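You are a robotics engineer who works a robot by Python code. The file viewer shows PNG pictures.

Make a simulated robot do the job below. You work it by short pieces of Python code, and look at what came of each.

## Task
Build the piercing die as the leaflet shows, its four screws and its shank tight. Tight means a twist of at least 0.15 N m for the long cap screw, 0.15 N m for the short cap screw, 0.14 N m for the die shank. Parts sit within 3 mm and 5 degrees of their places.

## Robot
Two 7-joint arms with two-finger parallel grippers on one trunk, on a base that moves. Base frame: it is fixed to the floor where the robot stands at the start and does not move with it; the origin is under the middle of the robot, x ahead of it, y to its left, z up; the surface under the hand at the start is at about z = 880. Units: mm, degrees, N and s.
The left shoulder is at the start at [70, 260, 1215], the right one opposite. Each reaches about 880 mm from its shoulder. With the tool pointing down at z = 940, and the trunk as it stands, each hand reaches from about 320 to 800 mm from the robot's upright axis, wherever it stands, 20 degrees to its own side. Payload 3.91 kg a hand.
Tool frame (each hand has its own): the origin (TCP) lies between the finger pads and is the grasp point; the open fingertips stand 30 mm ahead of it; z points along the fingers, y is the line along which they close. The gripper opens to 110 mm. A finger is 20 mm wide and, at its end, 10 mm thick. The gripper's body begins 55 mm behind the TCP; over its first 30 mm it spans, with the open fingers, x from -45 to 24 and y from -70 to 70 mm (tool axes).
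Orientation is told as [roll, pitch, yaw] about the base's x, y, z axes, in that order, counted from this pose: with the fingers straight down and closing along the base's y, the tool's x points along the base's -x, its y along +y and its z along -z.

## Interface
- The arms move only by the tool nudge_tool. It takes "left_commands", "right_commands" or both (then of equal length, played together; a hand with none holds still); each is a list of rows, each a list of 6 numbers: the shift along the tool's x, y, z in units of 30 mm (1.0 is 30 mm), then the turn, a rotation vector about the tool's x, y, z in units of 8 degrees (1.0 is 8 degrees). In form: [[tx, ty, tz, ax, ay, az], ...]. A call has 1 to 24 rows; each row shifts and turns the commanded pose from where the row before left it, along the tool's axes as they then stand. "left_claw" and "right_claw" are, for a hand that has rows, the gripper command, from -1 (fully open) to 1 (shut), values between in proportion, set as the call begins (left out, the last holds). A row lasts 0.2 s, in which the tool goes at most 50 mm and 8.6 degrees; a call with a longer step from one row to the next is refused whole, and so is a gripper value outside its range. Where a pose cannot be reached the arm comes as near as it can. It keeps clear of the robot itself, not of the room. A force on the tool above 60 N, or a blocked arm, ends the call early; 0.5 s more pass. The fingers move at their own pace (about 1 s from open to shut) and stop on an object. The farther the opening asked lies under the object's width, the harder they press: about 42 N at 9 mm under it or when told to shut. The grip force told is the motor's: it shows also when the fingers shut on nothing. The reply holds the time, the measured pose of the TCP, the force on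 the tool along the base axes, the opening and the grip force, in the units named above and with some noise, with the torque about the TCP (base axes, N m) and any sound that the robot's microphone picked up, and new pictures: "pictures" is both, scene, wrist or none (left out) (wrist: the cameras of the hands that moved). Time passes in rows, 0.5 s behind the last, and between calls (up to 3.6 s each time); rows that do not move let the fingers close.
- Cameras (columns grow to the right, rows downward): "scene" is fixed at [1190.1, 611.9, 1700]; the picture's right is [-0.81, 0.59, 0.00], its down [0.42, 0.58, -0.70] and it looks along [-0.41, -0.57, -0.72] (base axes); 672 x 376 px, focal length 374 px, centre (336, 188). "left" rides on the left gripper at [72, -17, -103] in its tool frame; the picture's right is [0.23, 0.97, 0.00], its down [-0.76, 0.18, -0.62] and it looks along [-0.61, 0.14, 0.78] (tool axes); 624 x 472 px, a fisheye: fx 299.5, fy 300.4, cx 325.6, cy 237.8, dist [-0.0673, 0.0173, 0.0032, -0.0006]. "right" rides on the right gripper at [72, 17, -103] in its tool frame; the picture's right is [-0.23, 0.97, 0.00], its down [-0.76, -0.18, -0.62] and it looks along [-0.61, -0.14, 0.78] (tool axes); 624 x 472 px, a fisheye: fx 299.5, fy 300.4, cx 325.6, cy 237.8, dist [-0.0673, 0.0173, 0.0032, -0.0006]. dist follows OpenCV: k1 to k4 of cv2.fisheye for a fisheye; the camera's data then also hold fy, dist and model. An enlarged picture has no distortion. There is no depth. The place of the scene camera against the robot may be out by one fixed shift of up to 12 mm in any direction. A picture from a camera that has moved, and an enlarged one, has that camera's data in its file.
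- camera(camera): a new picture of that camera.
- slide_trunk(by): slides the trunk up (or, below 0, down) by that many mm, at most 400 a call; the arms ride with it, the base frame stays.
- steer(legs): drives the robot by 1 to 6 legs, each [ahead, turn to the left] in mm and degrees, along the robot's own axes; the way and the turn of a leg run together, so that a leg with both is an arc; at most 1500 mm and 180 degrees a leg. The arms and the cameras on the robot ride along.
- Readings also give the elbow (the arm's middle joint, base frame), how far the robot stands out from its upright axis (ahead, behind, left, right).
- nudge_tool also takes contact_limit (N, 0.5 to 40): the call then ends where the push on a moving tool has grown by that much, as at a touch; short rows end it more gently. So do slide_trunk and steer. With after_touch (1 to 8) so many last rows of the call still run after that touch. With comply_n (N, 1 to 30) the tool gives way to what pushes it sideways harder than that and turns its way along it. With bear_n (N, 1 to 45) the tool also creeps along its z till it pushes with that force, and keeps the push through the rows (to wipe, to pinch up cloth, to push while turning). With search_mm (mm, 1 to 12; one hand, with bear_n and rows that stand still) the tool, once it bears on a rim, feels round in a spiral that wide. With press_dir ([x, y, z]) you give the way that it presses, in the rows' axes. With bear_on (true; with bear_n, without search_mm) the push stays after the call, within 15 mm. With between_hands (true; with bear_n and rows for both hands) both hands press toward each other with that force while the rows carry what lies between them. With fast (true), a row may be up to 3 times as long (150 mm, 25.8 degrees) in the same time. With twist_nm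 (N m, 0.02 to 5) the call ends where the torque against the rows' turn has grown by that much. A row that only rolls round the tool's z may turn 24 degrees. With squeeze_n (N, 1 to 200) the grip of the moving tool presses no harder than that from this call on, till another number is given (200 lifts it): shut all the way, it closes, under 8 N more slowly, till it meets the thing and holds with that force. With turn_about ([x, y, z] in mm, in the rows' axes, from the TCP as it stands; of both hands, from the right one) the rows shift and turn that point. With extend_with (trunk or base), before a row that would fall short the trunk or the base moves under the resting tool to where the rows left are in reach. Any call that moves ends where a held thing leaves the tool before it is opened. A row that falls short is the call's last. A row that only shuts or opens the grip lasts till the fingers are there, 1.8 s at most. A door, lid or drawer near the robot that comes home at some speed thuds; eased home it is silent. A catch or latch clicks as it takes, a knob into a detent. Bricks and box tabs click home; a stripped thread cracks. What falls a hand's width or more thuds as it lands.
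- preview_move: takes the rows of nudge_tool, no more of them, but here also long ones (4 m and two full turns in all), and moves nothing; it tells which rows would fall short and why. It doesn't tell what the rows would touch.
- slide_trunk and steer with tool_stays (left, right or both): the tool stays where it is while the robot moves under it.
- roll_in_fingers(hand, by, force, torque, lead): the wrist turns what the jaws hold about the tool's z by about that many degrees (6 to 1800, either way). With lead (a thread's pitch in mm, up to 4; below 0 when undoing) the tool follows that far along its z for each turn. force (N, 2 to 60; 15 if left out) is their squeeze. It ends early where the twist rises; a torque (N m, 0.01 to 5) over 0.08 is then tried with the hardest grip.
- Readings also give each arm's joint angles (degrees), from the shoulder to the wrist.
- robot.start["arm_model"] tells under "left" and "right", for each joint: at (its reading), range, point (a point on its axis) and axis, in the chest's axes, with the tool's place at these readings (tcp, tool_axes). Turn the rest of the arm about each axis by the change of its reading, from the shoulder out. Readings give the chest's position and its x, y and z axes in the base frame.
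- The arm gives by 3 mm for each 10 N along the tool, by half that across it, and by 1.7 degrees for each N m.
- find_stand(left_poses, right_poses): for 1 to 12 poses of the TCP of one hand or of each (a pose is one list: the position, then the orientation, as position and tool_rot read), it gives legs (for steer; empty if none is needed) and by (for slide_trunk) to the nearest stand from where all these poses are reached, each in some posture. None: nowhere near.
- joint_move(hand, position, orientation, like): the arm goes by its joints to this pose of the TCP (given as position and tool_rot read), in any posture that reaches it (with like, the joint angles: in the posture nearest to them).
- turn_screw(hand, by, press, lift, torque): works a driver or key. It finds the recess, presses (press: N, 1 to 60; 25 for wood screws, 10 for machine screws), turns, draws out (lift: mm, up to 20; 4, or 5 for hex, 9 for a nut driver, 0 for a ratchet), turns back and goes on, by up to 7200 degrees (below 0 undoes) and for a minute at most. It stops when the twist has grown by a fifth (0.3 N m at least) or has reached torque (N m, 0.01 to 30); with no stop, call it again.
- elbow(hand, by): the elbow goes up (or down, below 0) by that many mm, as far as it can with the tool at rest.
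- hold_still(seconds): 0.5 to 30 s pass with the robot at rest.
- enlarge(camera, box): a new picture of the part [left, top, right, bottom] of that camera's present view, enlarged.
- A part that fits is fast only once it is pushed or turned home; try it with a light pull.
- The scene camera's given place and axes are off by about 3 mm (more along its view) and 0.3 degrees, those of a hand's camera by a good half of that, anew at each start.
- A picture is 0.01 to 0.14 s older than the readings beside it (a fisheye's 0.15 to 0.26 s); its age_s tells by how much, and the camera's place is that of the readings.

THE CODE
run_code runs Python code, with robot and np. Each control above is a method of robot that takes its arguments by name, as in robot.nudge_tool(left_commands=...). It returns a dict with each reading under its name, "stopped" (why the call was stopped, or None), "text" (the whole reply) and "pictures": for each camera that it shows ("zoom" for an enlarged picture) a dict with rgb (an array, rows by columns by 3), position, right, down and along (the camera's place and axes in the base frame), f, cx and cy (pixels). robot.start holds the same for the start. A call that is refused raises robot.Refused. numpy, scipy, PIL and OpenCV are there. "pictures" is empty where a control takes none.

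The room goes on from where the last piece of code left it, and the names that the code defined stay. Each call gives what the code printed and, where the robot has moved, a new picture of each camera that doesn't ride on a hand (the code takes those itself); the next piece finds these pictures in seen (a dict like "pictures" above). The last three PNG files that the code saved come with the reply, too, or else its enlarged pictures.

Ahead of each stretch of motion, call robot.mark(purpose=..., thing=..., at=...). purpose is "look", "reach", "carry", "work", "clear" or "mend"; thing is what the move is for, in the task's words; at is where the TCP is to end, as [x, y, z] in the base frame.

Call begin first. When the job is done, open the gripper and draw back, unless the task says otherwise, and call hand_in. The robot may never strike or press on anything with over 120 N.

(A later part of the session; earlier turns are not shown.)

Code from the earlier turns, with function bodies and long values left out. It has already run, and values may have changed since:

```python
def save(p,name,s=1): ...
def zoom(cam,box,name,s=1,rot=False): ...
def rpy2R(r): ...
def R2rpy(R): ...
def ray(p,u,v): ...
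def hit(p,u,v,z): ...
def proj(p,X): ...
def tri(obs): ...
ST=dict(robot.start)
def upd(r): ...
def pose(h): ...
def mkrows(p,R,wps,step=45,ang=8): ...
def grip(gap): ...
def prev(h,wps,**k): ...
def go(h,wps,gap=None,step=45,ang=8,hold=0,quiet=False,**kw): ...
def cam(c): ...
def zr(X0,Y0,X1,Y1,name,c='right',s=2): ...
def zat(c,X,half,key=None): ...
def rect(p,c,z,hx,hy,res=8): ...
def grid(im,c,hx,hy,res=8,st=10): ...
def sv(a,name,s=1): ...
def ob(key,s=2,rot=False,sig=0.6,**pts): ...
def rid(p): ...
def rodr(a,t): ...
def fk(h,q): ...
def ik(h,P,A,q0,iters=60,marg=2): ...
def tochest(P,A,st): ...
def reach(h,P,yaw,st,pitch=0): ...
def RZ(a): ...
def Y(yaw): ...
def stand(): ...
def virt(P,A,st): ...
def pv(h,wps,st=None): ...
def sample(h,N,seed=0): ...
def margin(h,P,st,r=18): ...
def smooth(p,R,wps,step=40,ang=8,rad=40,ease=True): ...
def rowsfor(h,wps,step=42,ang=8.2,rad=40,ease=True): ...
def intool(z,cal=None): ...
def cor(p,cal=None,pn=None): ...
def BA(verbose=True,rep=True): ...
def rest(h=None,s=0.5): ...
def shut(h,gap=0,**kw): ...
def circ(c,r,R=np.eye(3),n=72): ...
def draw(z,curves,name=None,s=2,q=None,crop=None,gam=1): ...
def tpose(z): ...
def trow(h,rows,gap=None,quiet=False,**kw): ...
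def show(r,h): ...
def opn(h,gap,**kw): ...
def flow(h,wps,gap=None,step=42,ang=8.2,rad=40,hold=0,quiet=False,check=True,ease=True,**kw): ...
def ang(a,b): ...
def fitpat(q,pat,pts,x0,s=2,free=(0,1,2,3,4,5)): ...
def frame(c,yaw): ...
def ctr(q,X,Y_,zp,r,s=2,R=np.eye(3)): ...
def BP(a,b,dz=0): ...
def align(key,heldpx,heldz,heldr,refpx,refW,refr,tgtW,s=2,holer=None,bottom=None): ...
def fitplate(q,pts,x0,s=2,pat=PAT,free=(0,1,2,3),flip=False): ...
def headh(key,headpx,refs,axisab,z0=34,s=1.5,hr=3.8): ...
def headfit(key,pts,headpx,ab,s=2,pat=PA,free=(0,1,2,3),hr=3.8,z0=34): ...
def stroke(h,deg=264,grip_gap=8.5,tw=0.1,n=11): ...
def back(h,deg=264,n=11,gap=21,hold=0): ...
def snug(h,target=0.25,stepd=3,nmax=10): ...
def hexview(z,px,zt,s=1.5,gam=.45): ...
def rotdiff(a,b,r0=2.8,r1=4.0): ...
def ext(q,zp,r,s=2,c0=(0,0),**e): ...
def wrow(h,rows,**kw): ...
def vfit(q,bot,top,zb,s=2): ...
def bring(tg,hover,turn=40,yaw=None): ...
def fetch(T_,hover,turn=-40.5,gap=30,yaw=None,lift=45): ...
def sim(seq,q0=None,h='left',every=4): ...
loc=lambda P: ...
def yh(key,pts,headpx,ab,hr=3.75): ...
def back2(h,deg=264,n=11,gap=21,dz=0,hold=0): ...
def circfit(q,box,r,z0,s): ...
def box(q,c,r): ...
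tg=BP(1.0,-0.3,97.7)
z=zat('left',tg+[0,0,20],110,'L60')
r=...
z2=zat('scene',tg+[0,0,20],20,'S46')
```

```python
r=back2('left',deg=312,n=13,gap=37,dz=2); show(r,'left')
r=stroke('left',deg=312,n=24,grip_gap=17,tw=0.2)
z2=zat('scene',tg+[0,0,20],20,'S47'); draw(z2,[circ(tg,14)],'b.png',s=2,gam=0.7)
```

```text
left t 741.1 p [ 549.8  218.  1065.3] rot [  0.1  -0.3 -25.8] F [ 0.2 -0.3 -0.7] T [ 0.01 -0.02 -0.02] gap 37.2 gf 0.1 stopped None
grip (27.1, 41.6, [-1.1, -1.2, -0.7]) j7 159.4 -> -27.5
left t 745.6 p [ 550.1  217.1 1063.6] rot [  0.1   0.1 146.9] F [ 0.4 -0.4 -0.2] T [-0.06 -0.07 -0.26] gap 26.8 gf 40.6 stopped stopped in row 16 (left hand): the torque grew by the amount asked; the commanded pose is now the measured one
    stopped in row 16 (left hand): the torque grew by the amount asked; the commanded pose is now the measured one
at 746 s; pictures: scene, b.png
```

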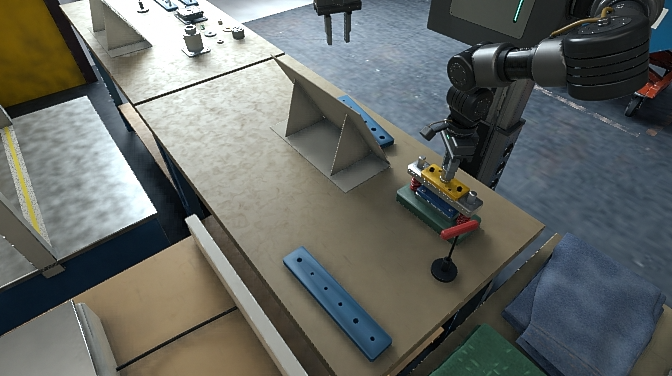

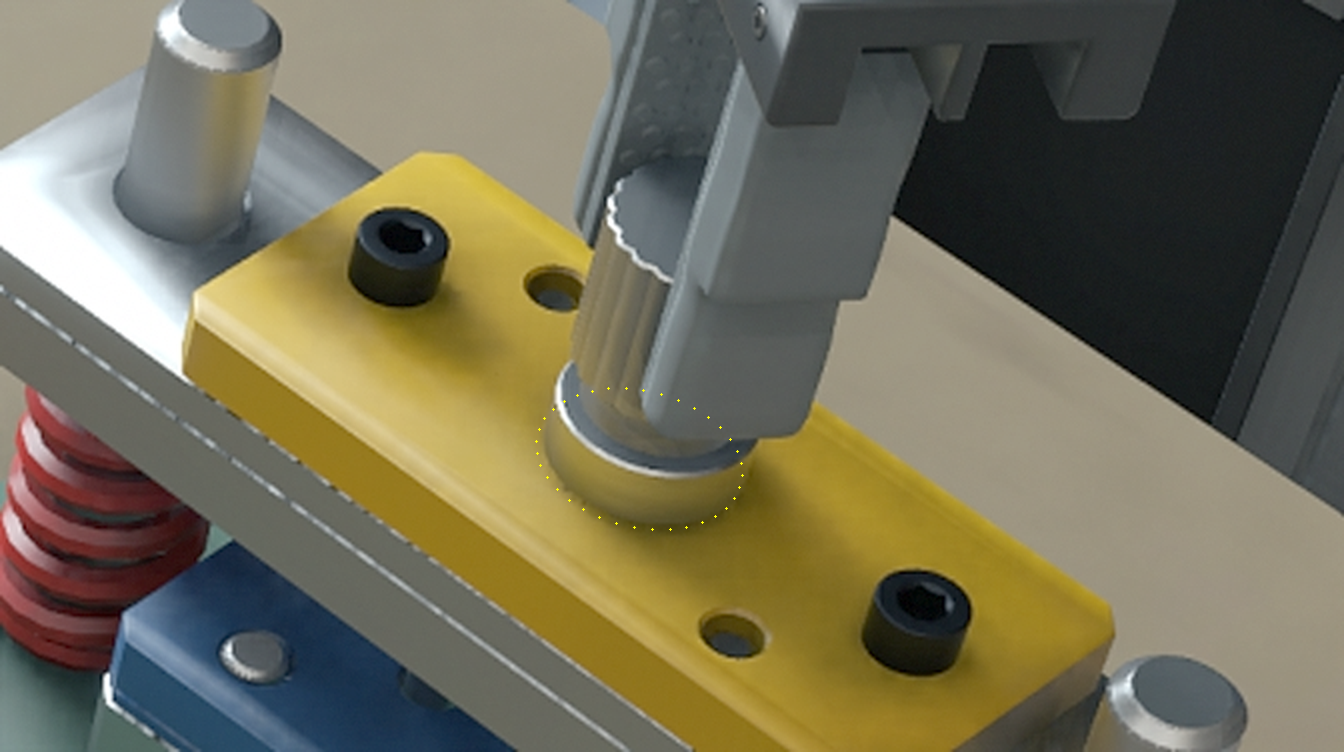

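```python
r=snug('left',0.3,stepd=2.5,nmax=10); print(r['text'][-150:])
```

```text
[(145.1, 0.17), (143.1, 0.25), (140.5, 0.22), (137.9, 0.36)]
left t 747.6 p [ 550.4  217.  1063.5] rot [  0.1  -0.3 137.9] F [-1.4 -1.8 -0.6] T [-0.04  0.02  0.36] gap 27.5 gf 41.5 stopped None
[501.0, 284.0, 426.0, 539.0]
chest position: [169.8, 28.6, 1409.6]
chest axes: [[0.9947, 0.1027, 0.0], [-0.1027, 0.9947, 0.0004], [0.0, -0.0004, 1.0]]
at 748 s; pictures: scene
```

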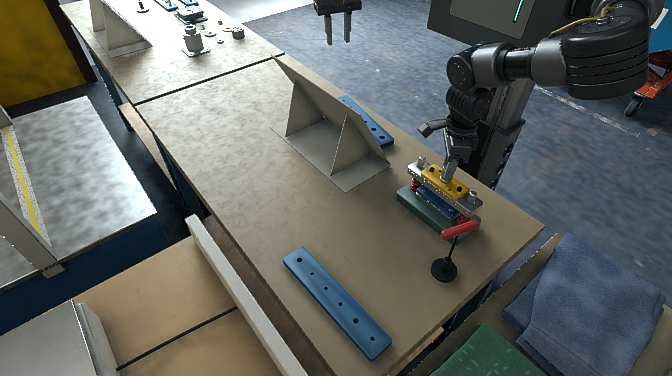

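```python
p,R=pose('left'); E=np.array([520,250,1190.])
robot.mark(purpose='clear',thing='die shank',at=[float(v) for v in E])
opn('left',50)
flow('left',[(p+[0,0,60],R,30),(E,Y(165))],hold=2)
z=zat('left',BP(0,0,70),120,'L61'); draw(z,[],'a.png',s=2,gam=0.8)
z2=zat('scene',BP(0,0,65),42,'S48'); draw(z2,[circ(BP(0,84,119),7),circ(BP(0,-84,119),7)],'b.png',s=2,gam=0.7)
```

```text
left t 750.1 p [ 518.9  249.8 1189.8] rot [  0.    0.1 164.8] F [ 0.   -0.1  -0.05] T [-0.01  0.01  0.02] gap 50.1 gf 0.0 stopped None
    from [ 550.1  216.3 1065.2] [  0.   -0.3 137.5] err [-1.1 -0.2 -0.2] q [ 114.   26. -112.  139.  -67.    6.   -1.] chest z 1409.2
at 750 s; pictures: scene, a.png, b.png
```

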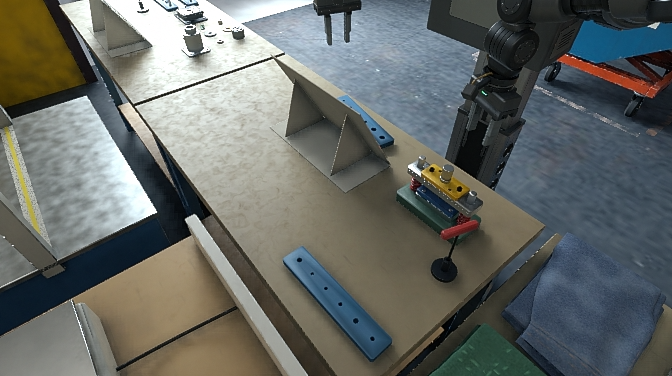

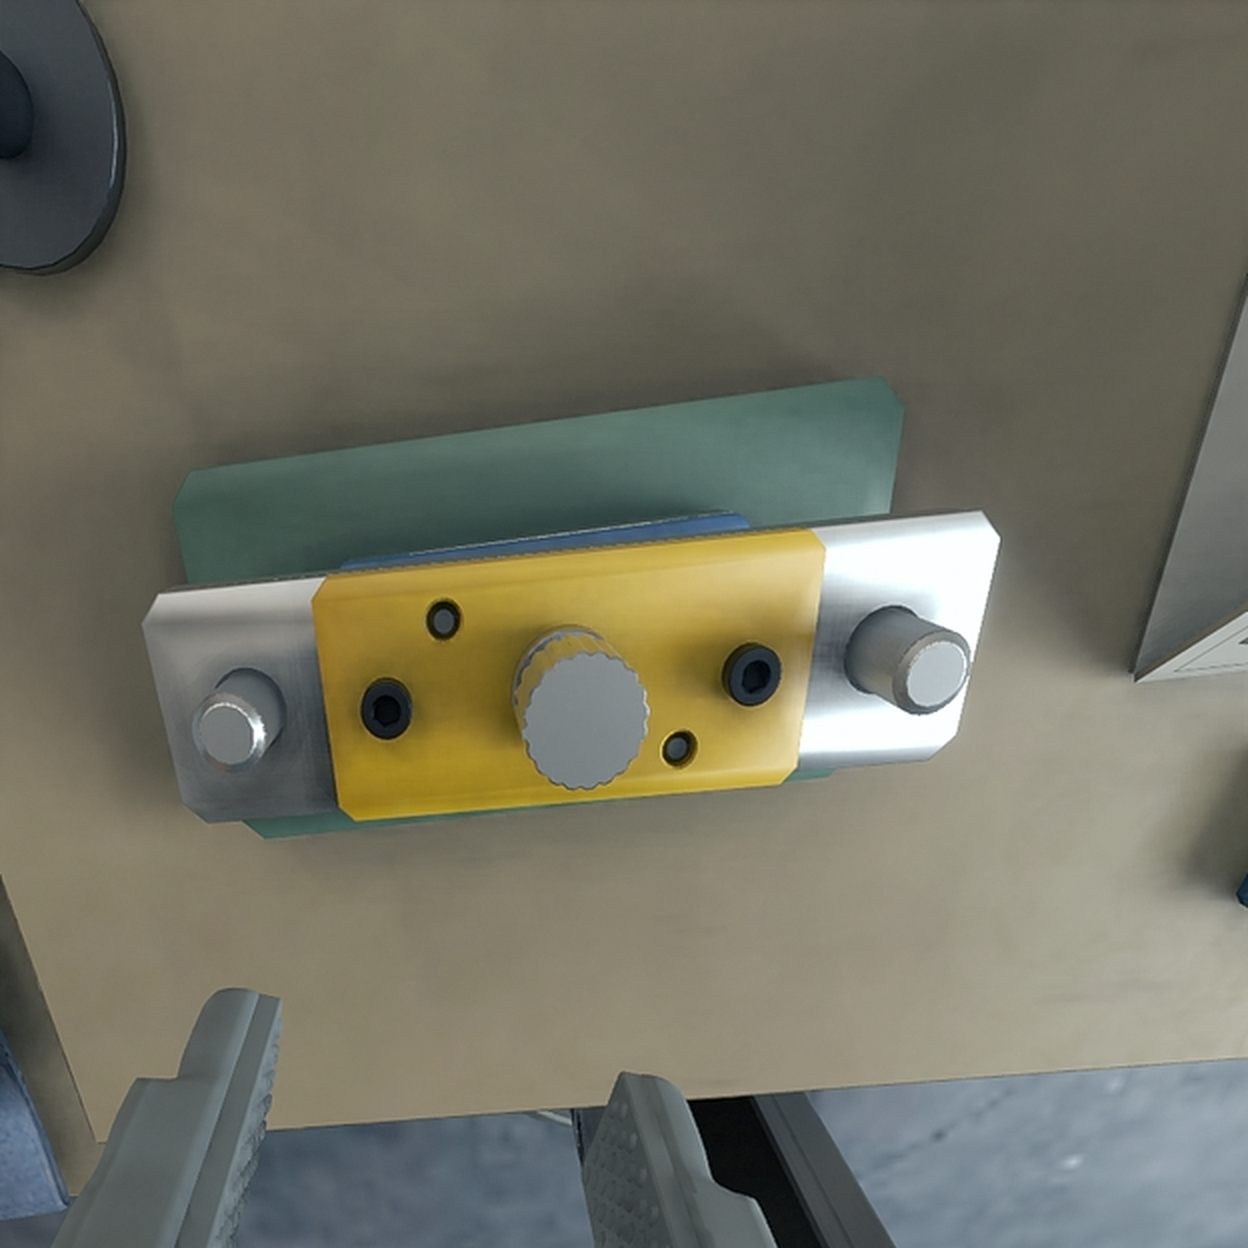

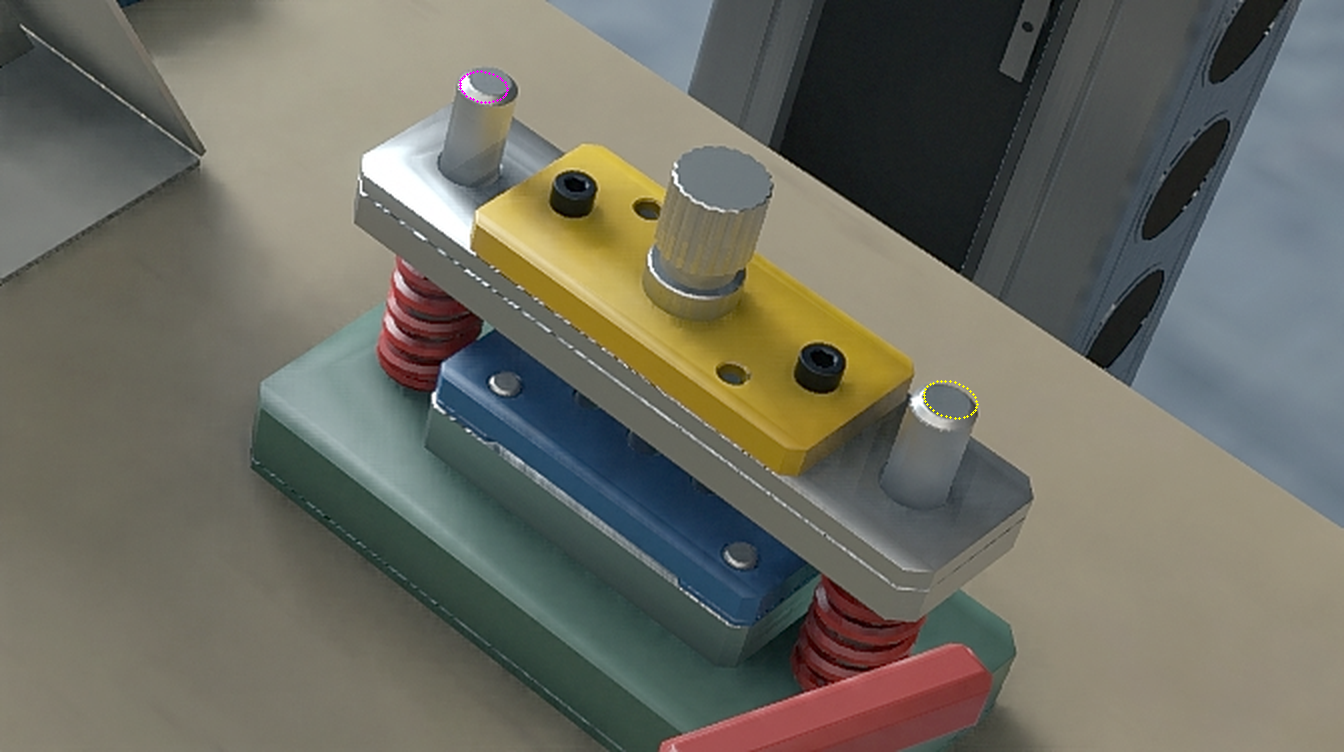

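Request:
hand_in()

```text
Handed in.
```

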